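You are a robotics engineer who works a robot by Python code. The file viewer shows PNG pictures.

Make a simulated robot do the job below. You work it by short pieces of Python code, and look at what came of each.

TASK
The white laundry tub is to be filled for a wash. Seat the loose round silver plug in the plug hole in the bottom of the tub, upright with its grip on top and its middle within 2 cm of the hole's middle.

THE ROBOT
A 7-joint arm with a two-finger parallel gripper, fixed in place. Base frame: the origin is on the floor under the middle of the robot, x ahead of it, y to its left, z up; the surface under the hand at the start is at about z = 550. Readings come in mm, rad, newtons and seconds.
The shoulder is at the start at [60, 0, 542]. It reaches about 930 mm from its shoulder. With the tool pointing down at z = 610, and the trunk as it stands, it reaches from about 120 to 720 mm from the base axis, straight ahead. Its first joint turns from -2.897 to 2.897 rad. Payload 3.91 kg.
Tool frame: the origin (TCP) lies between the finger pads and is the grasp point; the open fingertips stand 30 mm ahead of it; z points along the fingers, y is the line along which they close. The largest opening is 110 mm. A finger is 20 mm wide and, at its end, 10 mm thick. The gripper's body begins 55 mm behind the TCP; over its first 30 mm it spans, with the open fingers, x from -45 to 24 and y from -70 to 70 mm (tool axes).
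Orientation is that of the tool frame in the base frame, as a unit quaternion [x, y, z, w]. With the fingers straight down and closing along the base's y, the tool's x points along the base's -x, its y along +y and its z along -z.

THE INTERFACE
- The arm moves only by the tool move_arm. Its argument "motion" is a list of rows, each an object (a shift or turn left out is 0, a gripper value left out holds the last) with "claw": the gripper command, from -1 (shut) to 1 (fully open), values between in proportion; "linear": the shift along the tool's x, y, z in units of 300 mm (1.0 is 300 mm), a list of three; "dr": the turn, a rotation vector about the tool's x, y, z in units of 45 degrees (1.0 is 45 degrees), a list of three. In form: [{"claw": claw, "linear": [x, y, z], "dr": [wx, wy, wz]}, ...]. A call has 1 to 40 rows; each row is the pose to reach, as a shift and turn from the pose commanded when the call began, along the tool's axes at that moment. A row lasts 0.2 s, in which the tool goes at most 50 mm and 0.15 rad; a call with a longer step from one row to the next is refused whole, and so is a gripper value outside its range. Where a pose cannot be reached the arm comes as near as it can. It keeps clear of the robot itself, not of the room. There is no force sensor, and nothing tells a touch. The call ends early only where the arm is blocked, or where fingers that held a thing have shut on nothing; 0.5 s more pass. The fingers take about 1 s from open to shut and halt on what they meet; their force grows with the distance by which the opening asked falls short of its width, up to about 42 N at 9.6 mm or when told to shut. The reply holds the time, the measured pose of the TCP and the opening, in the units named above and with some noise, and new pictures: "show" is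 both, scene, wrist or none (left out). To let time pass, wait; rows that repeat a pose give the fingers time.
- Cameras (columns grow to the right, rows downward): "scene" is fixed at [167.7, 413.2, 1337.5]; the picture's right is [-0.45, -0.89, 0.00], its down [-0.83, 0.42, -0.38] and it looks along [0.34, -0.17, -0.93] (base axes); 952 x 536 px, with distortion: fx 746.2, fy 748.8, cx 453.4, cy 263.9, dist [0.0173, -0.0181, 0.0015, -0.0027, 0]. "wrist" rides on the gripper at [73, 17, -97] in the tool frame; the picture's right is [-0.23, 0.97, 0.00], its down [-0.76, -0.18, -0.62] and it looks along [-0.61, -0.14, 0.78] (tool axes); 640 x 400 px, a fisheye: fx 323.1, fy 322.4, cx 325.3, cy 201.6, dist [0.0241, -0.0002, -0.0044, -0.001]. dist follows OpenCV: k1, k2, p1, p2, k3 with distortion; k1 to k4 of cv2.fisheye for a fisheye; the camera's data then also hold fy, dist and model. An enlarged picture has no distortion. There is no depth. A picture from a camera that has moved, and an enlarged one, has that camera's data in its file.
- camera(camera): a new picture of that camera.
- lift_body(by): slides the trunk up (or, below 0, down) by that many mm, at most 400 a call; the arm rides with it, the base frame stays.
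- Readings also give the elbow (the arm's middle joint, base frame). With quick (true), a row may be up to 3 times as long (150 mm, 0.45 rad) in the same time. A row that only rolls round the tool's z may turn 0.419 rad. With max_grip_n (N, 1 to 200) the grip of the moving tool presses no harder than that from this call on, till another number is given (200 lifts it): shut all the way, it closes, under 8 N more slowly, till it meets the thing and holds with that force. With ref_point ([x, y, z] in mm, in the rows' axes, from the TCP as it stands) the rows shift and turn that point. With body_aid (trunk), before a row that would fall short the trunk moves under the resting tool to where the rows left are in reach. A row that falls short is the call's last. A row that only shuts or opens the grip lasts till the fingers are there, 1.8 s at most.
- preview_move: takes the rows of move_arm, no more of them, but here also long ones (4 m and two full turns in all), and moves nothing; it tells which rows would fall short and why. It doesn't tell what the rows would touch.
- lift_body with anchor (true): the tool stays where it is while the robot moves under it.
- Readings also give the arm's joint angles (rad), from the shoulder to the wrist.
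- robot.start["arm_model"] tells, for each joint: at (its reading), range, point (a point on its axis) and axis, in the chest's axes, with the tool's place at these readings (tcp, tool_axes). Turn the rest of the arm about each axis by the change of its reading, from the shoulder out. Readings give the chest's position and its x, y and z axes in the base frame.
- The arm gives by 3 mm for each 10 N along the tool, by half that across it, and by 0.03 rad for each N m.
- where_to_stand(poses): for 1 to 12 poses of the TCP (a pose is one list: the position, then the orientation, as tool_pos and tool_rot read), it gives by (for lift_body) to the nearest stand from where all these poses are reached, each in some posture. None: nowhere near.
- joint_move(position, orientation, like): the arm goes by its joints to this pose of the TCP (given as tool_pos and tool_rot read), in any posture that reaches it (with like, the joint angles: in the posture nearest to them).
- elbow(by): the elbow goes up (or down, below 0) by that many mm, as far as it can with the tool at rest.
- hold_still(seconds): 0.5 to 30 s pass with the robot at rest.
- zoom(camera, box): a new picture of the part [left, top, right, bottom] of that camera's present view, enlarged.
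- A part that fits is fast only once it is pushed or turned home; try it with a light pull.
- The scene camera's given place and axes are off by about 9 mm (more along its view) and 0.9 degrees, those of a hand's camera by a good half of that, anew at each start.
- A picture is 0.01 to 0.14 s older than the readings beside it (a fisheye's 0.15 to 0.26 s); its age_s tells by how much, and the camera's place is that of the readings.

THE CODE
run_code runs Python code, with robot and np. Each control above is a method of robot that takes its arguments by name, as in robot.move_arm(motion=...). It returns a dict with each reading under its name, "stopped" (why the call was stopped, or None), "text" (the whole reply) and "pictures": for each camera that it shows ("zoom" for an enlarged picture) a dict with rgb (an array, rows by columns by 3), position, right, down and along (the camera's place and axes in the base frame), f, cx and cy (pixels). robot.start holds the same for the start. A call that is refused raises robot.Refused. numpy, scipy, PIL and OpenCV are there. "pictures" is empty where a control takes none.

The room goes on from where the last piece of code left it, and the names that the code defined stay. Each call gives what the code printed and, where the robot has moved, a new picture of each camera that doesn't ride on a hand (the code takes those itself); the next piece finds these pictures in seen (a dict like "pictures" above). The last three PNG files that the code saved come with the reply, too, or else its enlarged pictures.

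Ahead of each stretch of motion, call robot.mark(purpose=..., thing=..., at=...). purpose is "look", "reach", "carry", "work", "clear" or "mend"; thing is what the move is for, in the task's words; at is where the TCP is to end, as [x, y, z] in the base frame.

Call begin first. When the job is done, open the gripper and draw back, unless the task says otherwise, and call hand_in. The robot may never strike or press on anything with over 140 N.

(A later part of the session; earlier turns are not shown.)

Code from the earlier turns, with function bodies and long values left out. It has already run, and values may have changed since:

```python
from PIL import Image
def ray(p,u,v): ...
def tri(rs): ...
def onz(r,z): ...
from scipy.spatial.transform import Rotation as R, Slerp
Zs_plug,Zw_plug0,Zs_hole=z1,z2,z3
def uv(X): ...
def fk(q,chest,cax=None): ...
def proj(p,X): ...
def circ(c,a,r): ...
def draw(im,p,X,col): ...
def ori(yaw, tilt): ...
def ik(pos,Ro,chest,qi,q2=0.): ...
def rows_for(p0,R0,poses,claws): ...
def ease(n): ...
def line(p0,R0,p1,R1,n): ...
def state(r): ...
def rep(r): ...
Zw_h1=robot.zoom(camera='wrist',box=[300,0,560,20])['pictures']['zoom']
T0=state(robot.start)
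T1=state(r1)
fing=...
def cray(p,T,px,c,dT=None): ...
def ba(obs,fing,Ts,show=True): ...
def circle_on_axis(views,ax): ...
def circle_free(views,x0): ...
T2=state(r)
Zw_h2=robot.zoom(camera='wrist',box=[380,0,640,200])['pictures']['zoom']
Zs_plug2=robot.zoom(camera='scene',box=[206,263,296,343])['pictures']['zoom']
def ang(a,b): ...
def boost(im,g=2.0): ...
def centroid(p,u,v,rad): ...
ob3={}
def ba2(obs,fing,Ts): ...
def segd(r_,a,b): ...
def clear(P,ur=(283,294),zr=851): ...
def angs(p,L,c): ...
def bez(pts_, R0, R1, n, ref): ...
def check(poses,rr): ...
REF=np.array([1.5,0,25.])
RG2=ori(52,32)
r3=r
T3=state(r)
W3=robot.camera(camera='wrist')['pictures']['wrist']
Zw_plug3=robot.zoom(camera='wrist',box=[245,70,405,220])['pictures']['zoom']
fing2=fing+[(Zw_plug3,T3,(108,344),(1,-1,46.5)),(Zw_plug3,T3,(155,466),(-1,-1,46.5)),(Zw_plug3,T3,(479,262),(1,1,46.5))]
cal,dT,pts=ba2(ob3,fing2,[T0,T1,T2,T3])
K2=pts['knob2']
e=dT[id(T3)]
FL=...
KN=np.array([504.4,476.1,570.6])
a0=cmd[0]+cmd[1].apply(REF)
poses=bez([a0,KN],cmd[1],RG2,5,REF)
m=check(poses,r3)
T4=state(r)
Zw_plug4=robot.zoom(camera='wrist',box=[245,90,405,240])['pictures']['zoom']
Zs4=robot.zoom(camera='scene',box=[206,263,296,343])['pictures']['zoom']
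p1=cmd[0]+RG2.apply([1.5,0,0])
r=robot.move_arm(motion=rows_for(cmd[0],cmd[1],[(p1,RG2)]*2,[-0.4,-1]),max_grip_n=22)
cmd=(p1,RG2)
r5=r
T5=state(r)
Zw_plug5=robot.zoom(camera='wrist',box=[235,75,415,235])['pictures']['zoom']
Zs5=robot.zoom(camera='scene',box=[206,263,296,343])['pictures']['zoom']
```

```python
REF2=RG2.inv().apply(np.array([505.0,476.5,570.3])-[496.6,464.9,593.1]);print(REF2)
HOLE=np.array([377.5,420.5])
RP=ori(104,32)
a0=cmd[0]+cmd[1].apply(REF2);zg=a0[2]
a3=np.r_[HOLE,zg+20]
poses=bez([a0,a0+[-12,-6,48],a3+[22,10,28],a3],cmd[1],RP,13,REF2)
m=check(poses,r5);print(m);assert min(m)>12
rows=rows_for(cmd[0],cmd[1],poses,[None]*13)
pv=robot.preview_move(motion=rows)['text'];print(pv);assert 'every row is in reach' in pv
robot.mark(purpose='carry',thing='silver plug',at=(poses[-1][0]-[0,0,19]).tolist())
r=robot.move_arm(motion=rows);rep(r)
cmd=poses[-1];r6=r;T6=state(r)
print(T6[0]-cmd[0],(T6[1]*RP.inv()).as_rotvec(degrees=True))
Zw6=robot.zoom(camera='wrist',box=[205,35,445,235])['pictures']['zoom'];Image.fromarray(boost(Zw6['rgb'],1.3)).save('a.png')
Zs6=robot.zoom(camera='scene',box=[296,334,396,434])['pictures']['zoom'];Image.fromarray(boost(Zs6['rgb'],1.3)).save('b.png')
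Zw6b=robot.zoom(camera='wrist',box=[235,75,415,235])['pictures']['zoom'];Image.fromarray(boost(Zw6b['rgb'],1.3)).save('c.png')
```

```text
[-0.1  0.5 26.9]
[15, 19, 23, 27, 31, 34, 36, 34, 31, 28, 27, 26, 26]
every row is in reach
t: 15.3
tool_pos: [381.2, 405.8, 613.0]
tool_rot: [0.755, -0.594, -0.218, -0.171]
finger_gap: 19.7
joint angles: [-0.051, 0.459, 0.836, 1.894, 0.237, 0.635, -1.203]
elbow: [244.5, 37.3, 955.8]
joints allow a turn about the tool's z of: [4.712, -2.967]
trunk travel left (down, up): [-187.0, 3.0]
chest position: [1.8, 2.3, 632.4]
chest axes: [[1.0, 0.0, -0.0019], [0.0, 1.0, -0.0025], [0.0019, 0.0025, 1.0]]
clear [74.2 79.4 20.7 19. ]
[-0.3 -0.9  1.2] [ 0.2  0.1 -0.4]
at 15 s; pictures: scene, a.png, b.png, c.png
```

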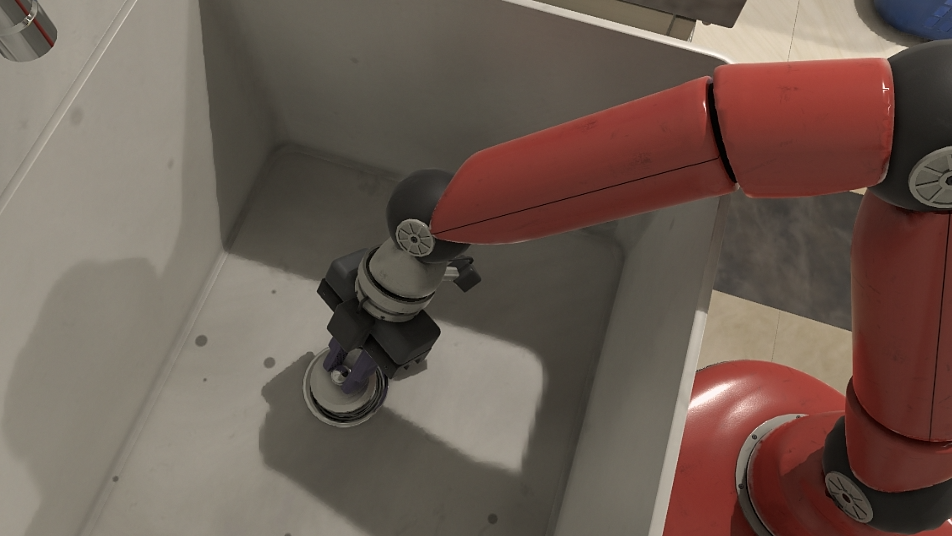

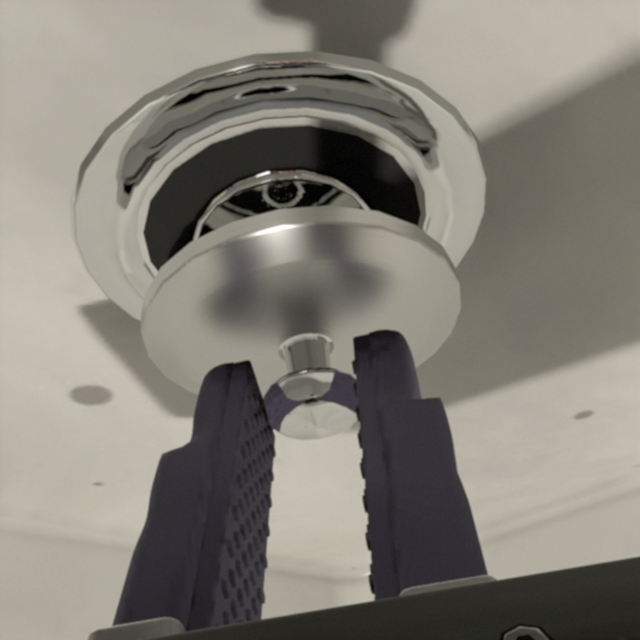

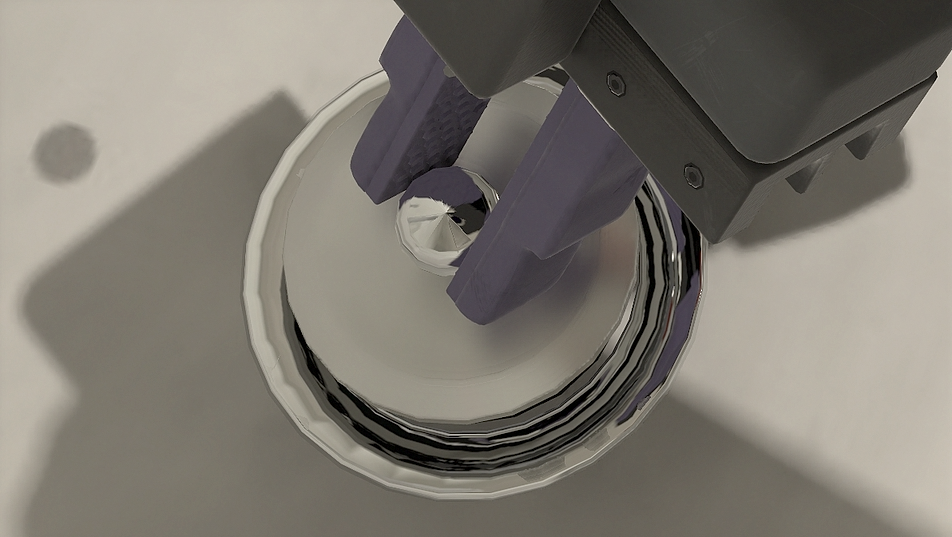

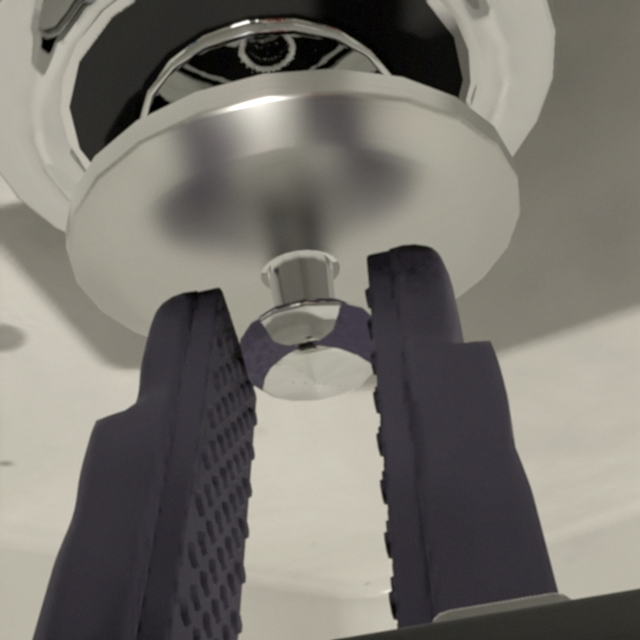

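```python
print('plug',circle_free([(Zs6,None,[(283,265),(290,200),(308,160),(292,312),(345,388),(390,412),(435,421),(480,419),(525,405),(600,345),(625,300),(638,250)]),(Zw6,T6,[(141,325),(150,360),(180,387),(430,358),(455,325),(462,295),(443,258),(400,234),(320,222),(245,234),(185,262),(152,295)])],[377,420,575,34]))
print('knob',tri([cray(Zs6,None,(445,213),cal),cray(Zw6b,T6,(313,381),cal)]))
print('flange',circle_free([FL[0],(Zw6,T6,[(72,210),(80,262),(110,298),(460,263),(480,222),(486,180),(90,160),(140,108),(215,72),(315,60),(425,90),(470,135)])],[377,420,552,45]))
print('carried',T6[0]+T6[1].apply(REF2))
pp=cmd[0]-[0,0,19];q=np.array(r6['joint angles'])
print(clear(fk(ik(cmd[0],RP,r6['chest position'],q,q[2])[0],r6['chest position'])[0]))
for s in (0.1,0.5,0.75,0.84,0.92,1.0):
    qq,e=ik(pp,RP,r6['chest position'],q,s);P=fk(qq,r6['chest position'])[0];print(s,clear(P),uv(P[3]),uv(P[4]),uv(P[5]))
```

```text
plug (array([376.5, 421. , 575.2,  34.1]), np.float64(0.6358084402036965))
knob (array([376.6, 421.1, 597.4]), [0.44646974113950766, 0.4464697411395919])
flange (array([377.8, 420.7, 550.6,  45.5]), np.float64(1.3820365514527708))
carried [377.3 419.7 590.2]
[70.  74.8 18.4 18.2]
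0.1 [67.5 77.8 23.1 22.9] [216.7 -65.2 966.1] [324.8 -70.2 921.6] [501.4 -75.3 766.6]
0.5 [66.5 74.5 19.  19.5] [ 215.  -110.1  960.8] [ 323.5 -103.   917.8] [501.4 -75.3 766.6]
0.75 [62.3 67.4 12.9 14.8] [ 215.2 -143.9  951.8] [ 323.7 -127.7  911.2] [501.4 -75.3 766.6]
0.84 [59.6 63.2  9.4 12.3] [ 215.6 -157.9  946.8] [ 324.  -137.9  907.5] [501.4 -75.3 766.6]
0.92 [56.4 58.5  5.6  9.4] [ 216.3 -171.4  941.1] [ 324.5 -147.8  903.3] [501.4 -75.3 766.6]
1.0 [52.  52.6  0.7  5.8] [ 217.4 -186.1  933.9] [ 325.3 -158.5  898.1] [501.4 -75.3 766.6]
at 15 s; pictures: none, as the robot has not moved
```

```python
p1=cmd[0]+[1.0,-0.3,-18.5]
robot.mark(purpose='carry',thing='silver plug',at=p1.tolist())
r=robot.elbow(by=14);rep(r);r7=r
d=state(r)[0]-cmd[0];print(d,(state(r)[1]*RP.inv()).as_rotvec(degrees=True))
poses=line(cmd[0],cmd[1],p1,RP,5)
m=check(poses,r7);print(m)
assert min(m)>12 and np.linalg.norm(d)<3.5 and r['finger_gap']>17
r=robot.move_arm(motion=rows_for(cmd[0],cmd[1],poses,[None]*5));rep(r)
cmd=poses[-1];r8=r;T8=state(r)
print(T8[0]-cmd[0],(T8[1]*RP.inv()).as_rotvec(degrees=True))
Zw8=robot.zoom(camera='wrist',box=[205,35,445,235])['pictures']['zoom'];Image.fromarray(boost(Zw8['rgb'],1.3)).save('a.png')
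Zs8=robot.zoom(camera='scene',box=[296,334,396,434])['pictures']['zoom'];Image.fromarray(boost(Zs8['rgb'],1.3)).save('b.png')
Zw8b=robot.zoom(camera='wrist',box=[235,75,415,235])['pictures']['zoom'];Image.fromarray(boost(Zw8b['rgb'],1.3)).save('c.png')
```

```text
t: 16.1
tool_pos: [380.8, 405.6, 612.6]
tool_rot: [0.755, -0.594, -0.218, -0.171]
finger_gap: 19.7
joint angles: [-0.25, 0.389, 0.571, 1.895, 0.456, 0.674, -1.382]
elbow: [222.1, 61.2, 967.9]
trunk travel left (down, up): [-187.0, 3.0]
chest position: [1.5, 2.5, 632.1]
chest axes: [[1.0, 0.0, -0.0015], [0.0, 1.0, -0.0028], [0.0015, 0.0028, 1.0]]
clear [78.9 87.4 27.4 23.5]
[-0.7 -1.1  0.8] [ 0.2  0.1 -0.4]
[23, 21, 20, 18, 18]
t: 17.4
tool_pos: [381.9, 406.2, 594.6]
tool_rot: [0.755, -0.594, -0.218, -0.171]
finger_gap: 19.7
joint angles: [-0.246, 0.422, 0.574, 1.913, 0.454, 0.63, -1.401]
elbow: [234.0, 64.9, 960.6]
joints allow a turn about the tool's z of: [4.712, -2.793]
trunk travel left (down, up): [-187.0, 3.0]
chest position: [1.7, 2.4, 632.1]
chest axes: [[1.0, 0.0, -0.0018], [0.0, 1.0, -0.0027], [0.0018, 0.0027, 1.0]]
clear [69.5 77.  19.1 18.6]
[-0.6 -0.2  1.3] [ 0.2  0.1 -0.4]
at 17 s; pictures: scene, a.png, b.png, c.png
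```

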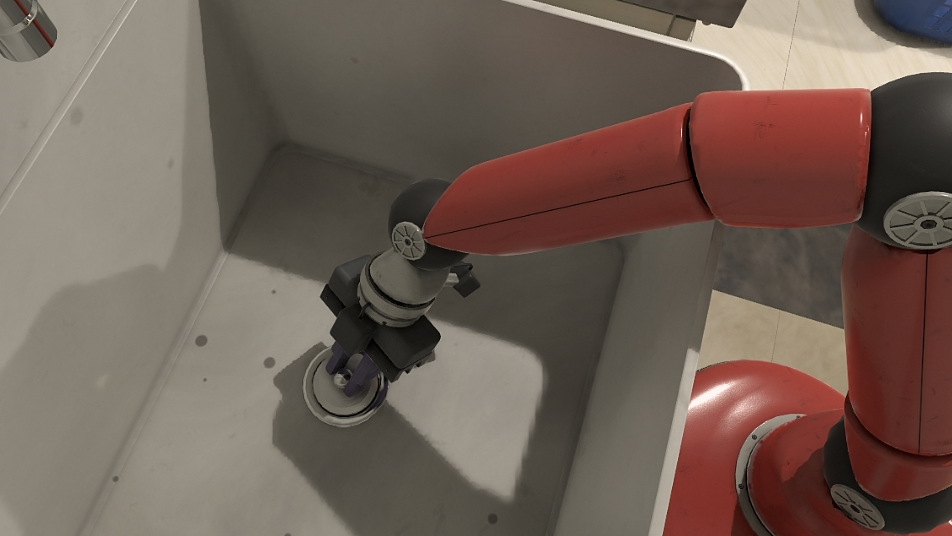

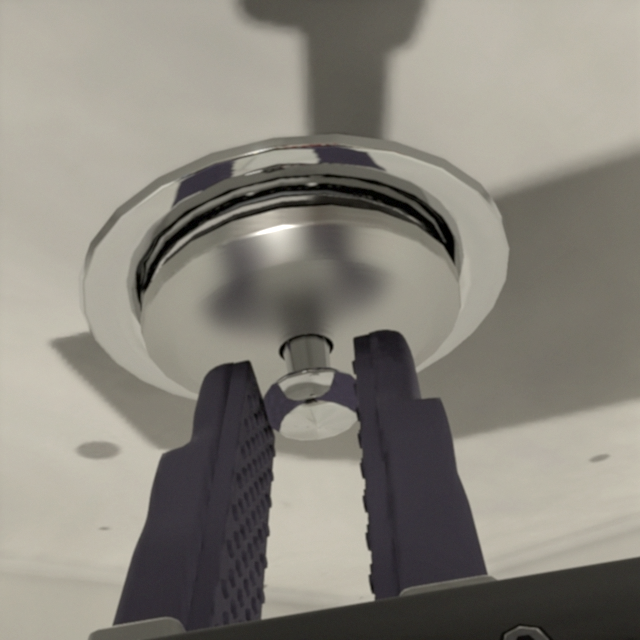

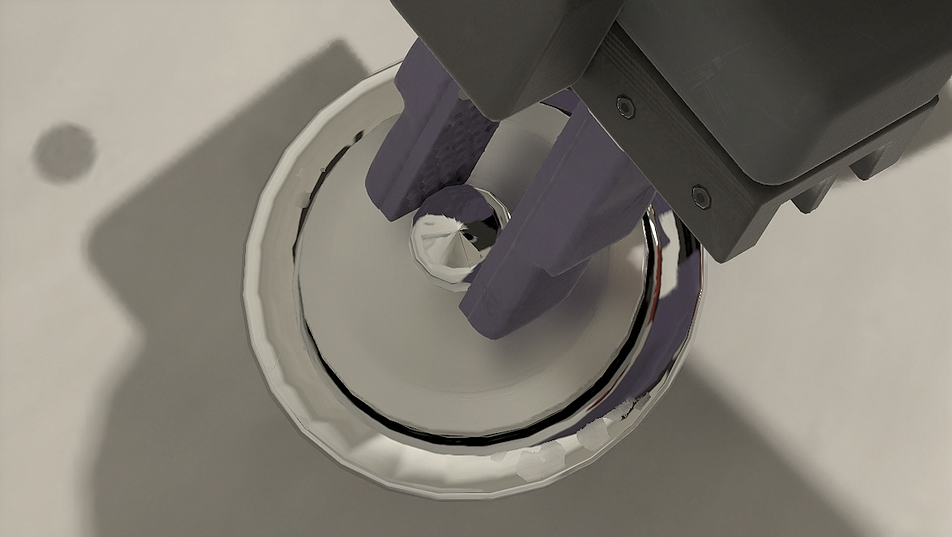

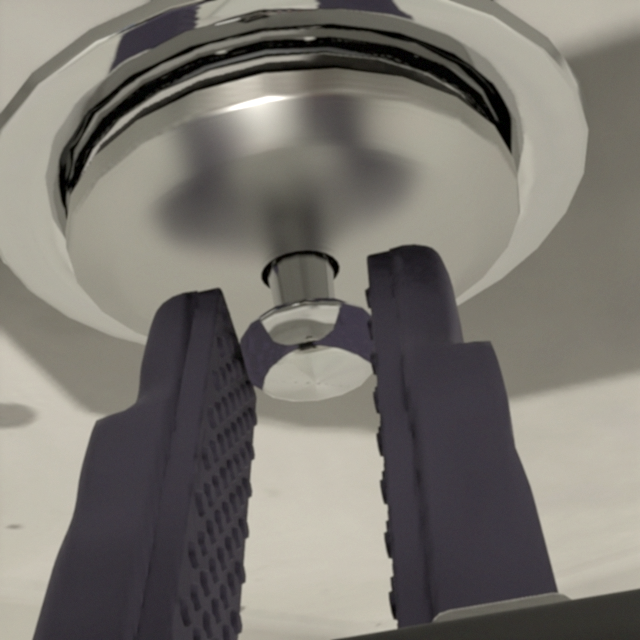

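```python
p1=cmd[0]+[0,0,-2.5]
robot.mark(purpose='work',thing='silver plug',at=p1.tolist())
poses=line(cmd[0],cmd[1],p1,RP,2)
r=robot.move_arm(motion=rows_for(cmd[0],cmd[1],poses,[None]*2));rep(r)
cmd=poses[-1];r9=r;T9=state(r)
print(T9[0]-cmd[0],(T9[1]*RP.inv()).as_rotvec(degrees=True))
Zs9=robot.zoom(camera='scene',box=[296,334,396,434])['pictures']['zoom'];Image.fromarray(boost(Zs9['rgb'],1.3)).save('b.png')
Zw9b=robot.zoom(camera='wrist',box=[235,75,415,235])['pictures']['zoom'];Image.fromarray(boost(Zw9b['rgb'],1.3)).save('c.png')
```

```text
t: 18.0
tool_pos: [381.1, 405.8, 593.0]
tool_rot: [0.755, -0.594, -0.218, -0.171]
finger_gap: 19.7
joint angles: [-0.246, 0.426, 0.576, 1.916, 0.456, 0.623, -1.405]
elbow: [233.6, 61.8, 957.0]
joints allow a turn about the tool's z of: [4.712, -2.793]
trunk travel left (down, up): [-187.0, 3.0]
chest position: [1.7, 2.3, 632.1]
chest axes: [[1.0, 0.0, -0.0017], [0.0, 1.0, -0.0026], [0.0017, 0.0026, 1.0]]
clear [68.5 75.9 18.1 18. ]
[-1.4 -0.6  2.2] [ 0.2  0.1 -0.4]
at 18 s; pictures: scene, b.png, c.png
```

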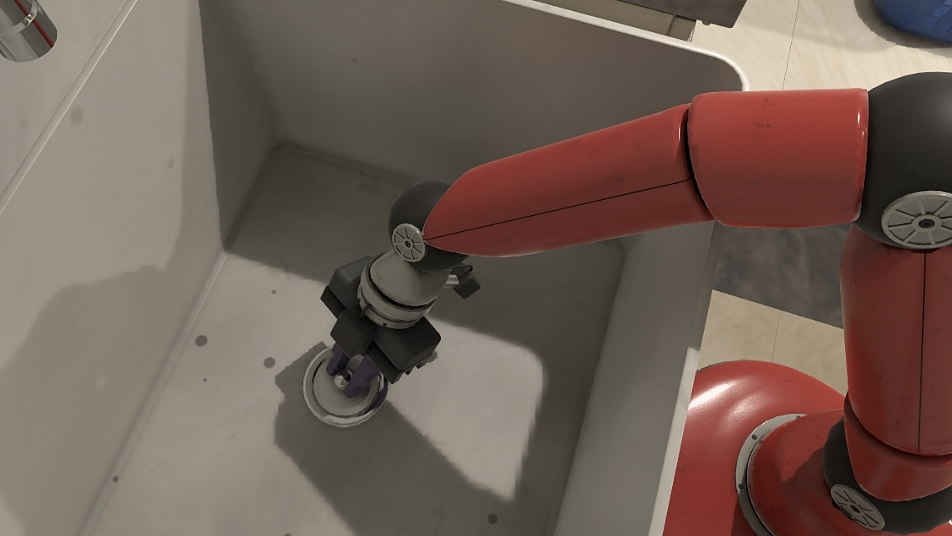

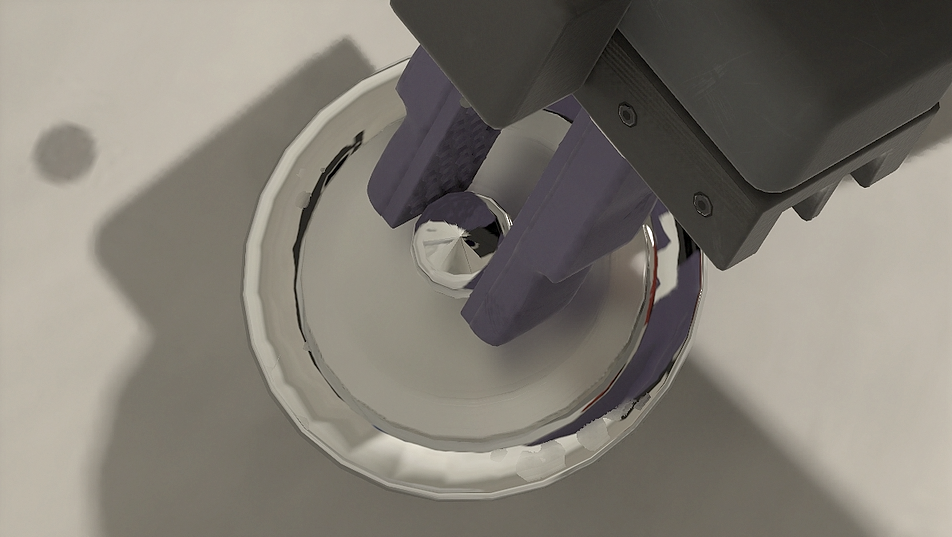

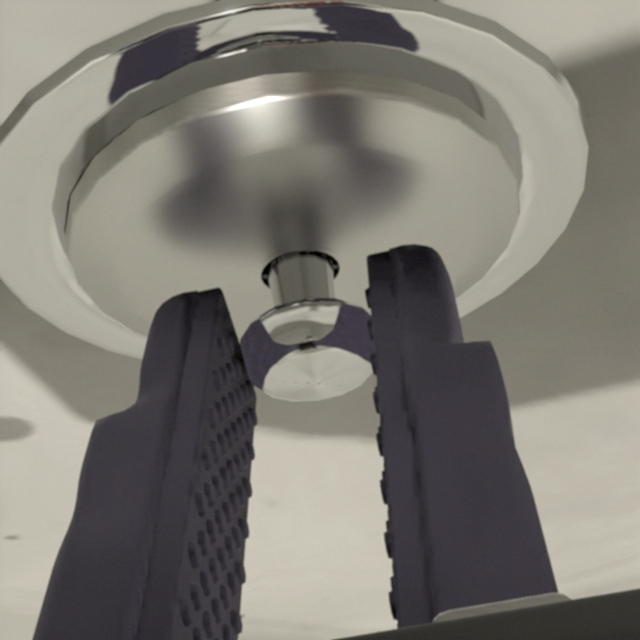

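```python
p1=cmd[0]+[18,-25,170]
poses=[cmd]+line(cmd[0],cmd[1],p1,RP,8)
m=check(poses,r9);print(m);assert min(m)>12
robot.mark(purpose='clear',thing='silver plug',at=p1.tolist())
r=robot.move_arm(motion=rows_for(cmd[0],cmd[1],poses,[-0.1,-0.1,-0.1]+[1.0]*6));rep(r)
cmd=poses[-1];r10=r;T10=state(r)
Zs10=robot.zoom(camera='scene',box=[296,334,396,434])['pictures']['zoom'];Image.fromarray(boost(Zs10['rgb'],1.3)).save('b.png')
W10=robot.camera(camera='wrist')['pictures']['wrist'];c=proj(W10,[377.5,420.5,555])[0];print(c)
Zw10=robot.zoom(camera='wrist',box=[int(c[0]-75),max(0,int(c[1]-60)),int(c[0]+75),max(30,int(c[1]+60))])['pictures']['zoom'];Image.fromarray(boost(Zw10['rgb'],1.3)).save('c.png')
```

```text
[17, 19, 24, 32, 44, 58, 71, 80, 83]
t: 20.7
tool_pos: [399.9, 379.7, 763.2]
tool_rot: [0.756, -0.594, -0.218, -0.168]
finger_gap: 109.8
joint angles: [-0.176, 0.23, 0.56, 1.632, 0.426, 1.086, -1.258]
elbow: [170.1, 38.6, 988.8]
joints allow a turn about the tool's z of: [4.363, -2.793]
trunk travel left (down, up): [-187.0, 3.0]
chest position: [1.5, 2.2, 632.1]
chest axes: [[1.0, 0.0, -0.0015], [0.0, 1.0, -0.0024], [0.0015, 0.0024, 1.0]]
clear [125.4 139.3  96.   84.7]
[316.8 -15.8]
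at 21 s; pictures: scene, b.png, c.png
```

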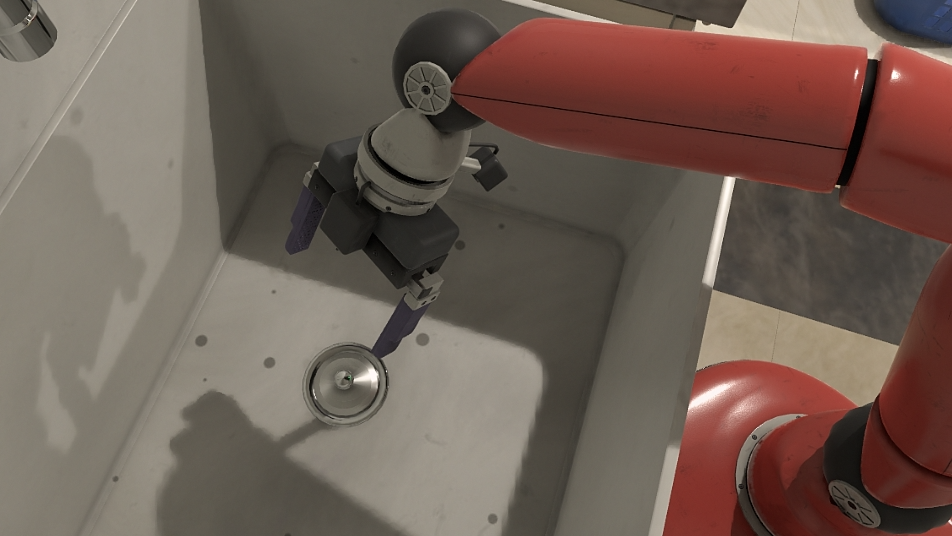

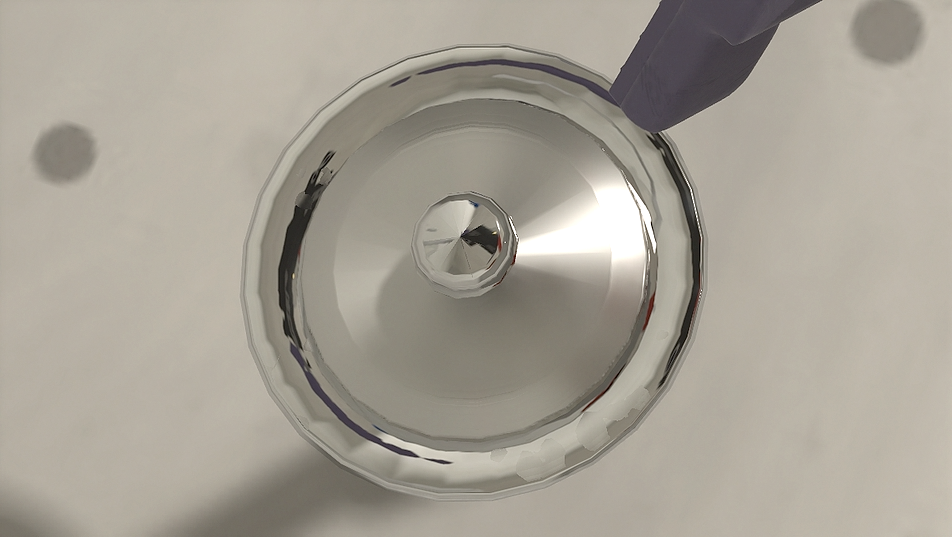

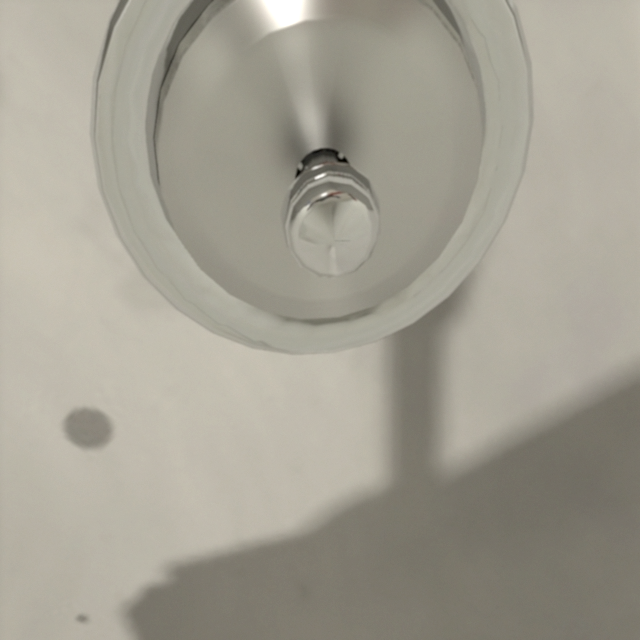

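```python
k=tri([cray(Zs10,None,(461,236),cal),cray(Zw10,T10,(333,240),cal)]);print('knob top',k)
d=circle_free([(Zs10,None,[(302,265),(325,190),(390,122),(485,99),(570,118),(630,185),(645,265),(615,362),(550,420),(465,440),(385,418),(322,355)]),(Zw10,T10,[(160,140),(175,70),(185,240),(255,305),(330,319),(400,292),(465,200),(482,130),(460,45)])],[377,420,555,34]);print('disc',d)
print('offset from hole',np.linalg.norm(d[0][:2]-HOLE),np.linalg.norm(k[0][:2]-HOLE))
```

```text
knob top (array([376.5, 420.2, 578. ]), [0.03391607482194495, 0.03391607482196406])
disc (array([376.2, 420.2, 555.3,  33.7]), np.float64(1.1170296491525136))
offset from hole 1.2817908761750478 1.0480412266202677
at 21 s; pictures: none, as the robot has not moved
```

Request:
hand_in()

```text
Handed in.
```

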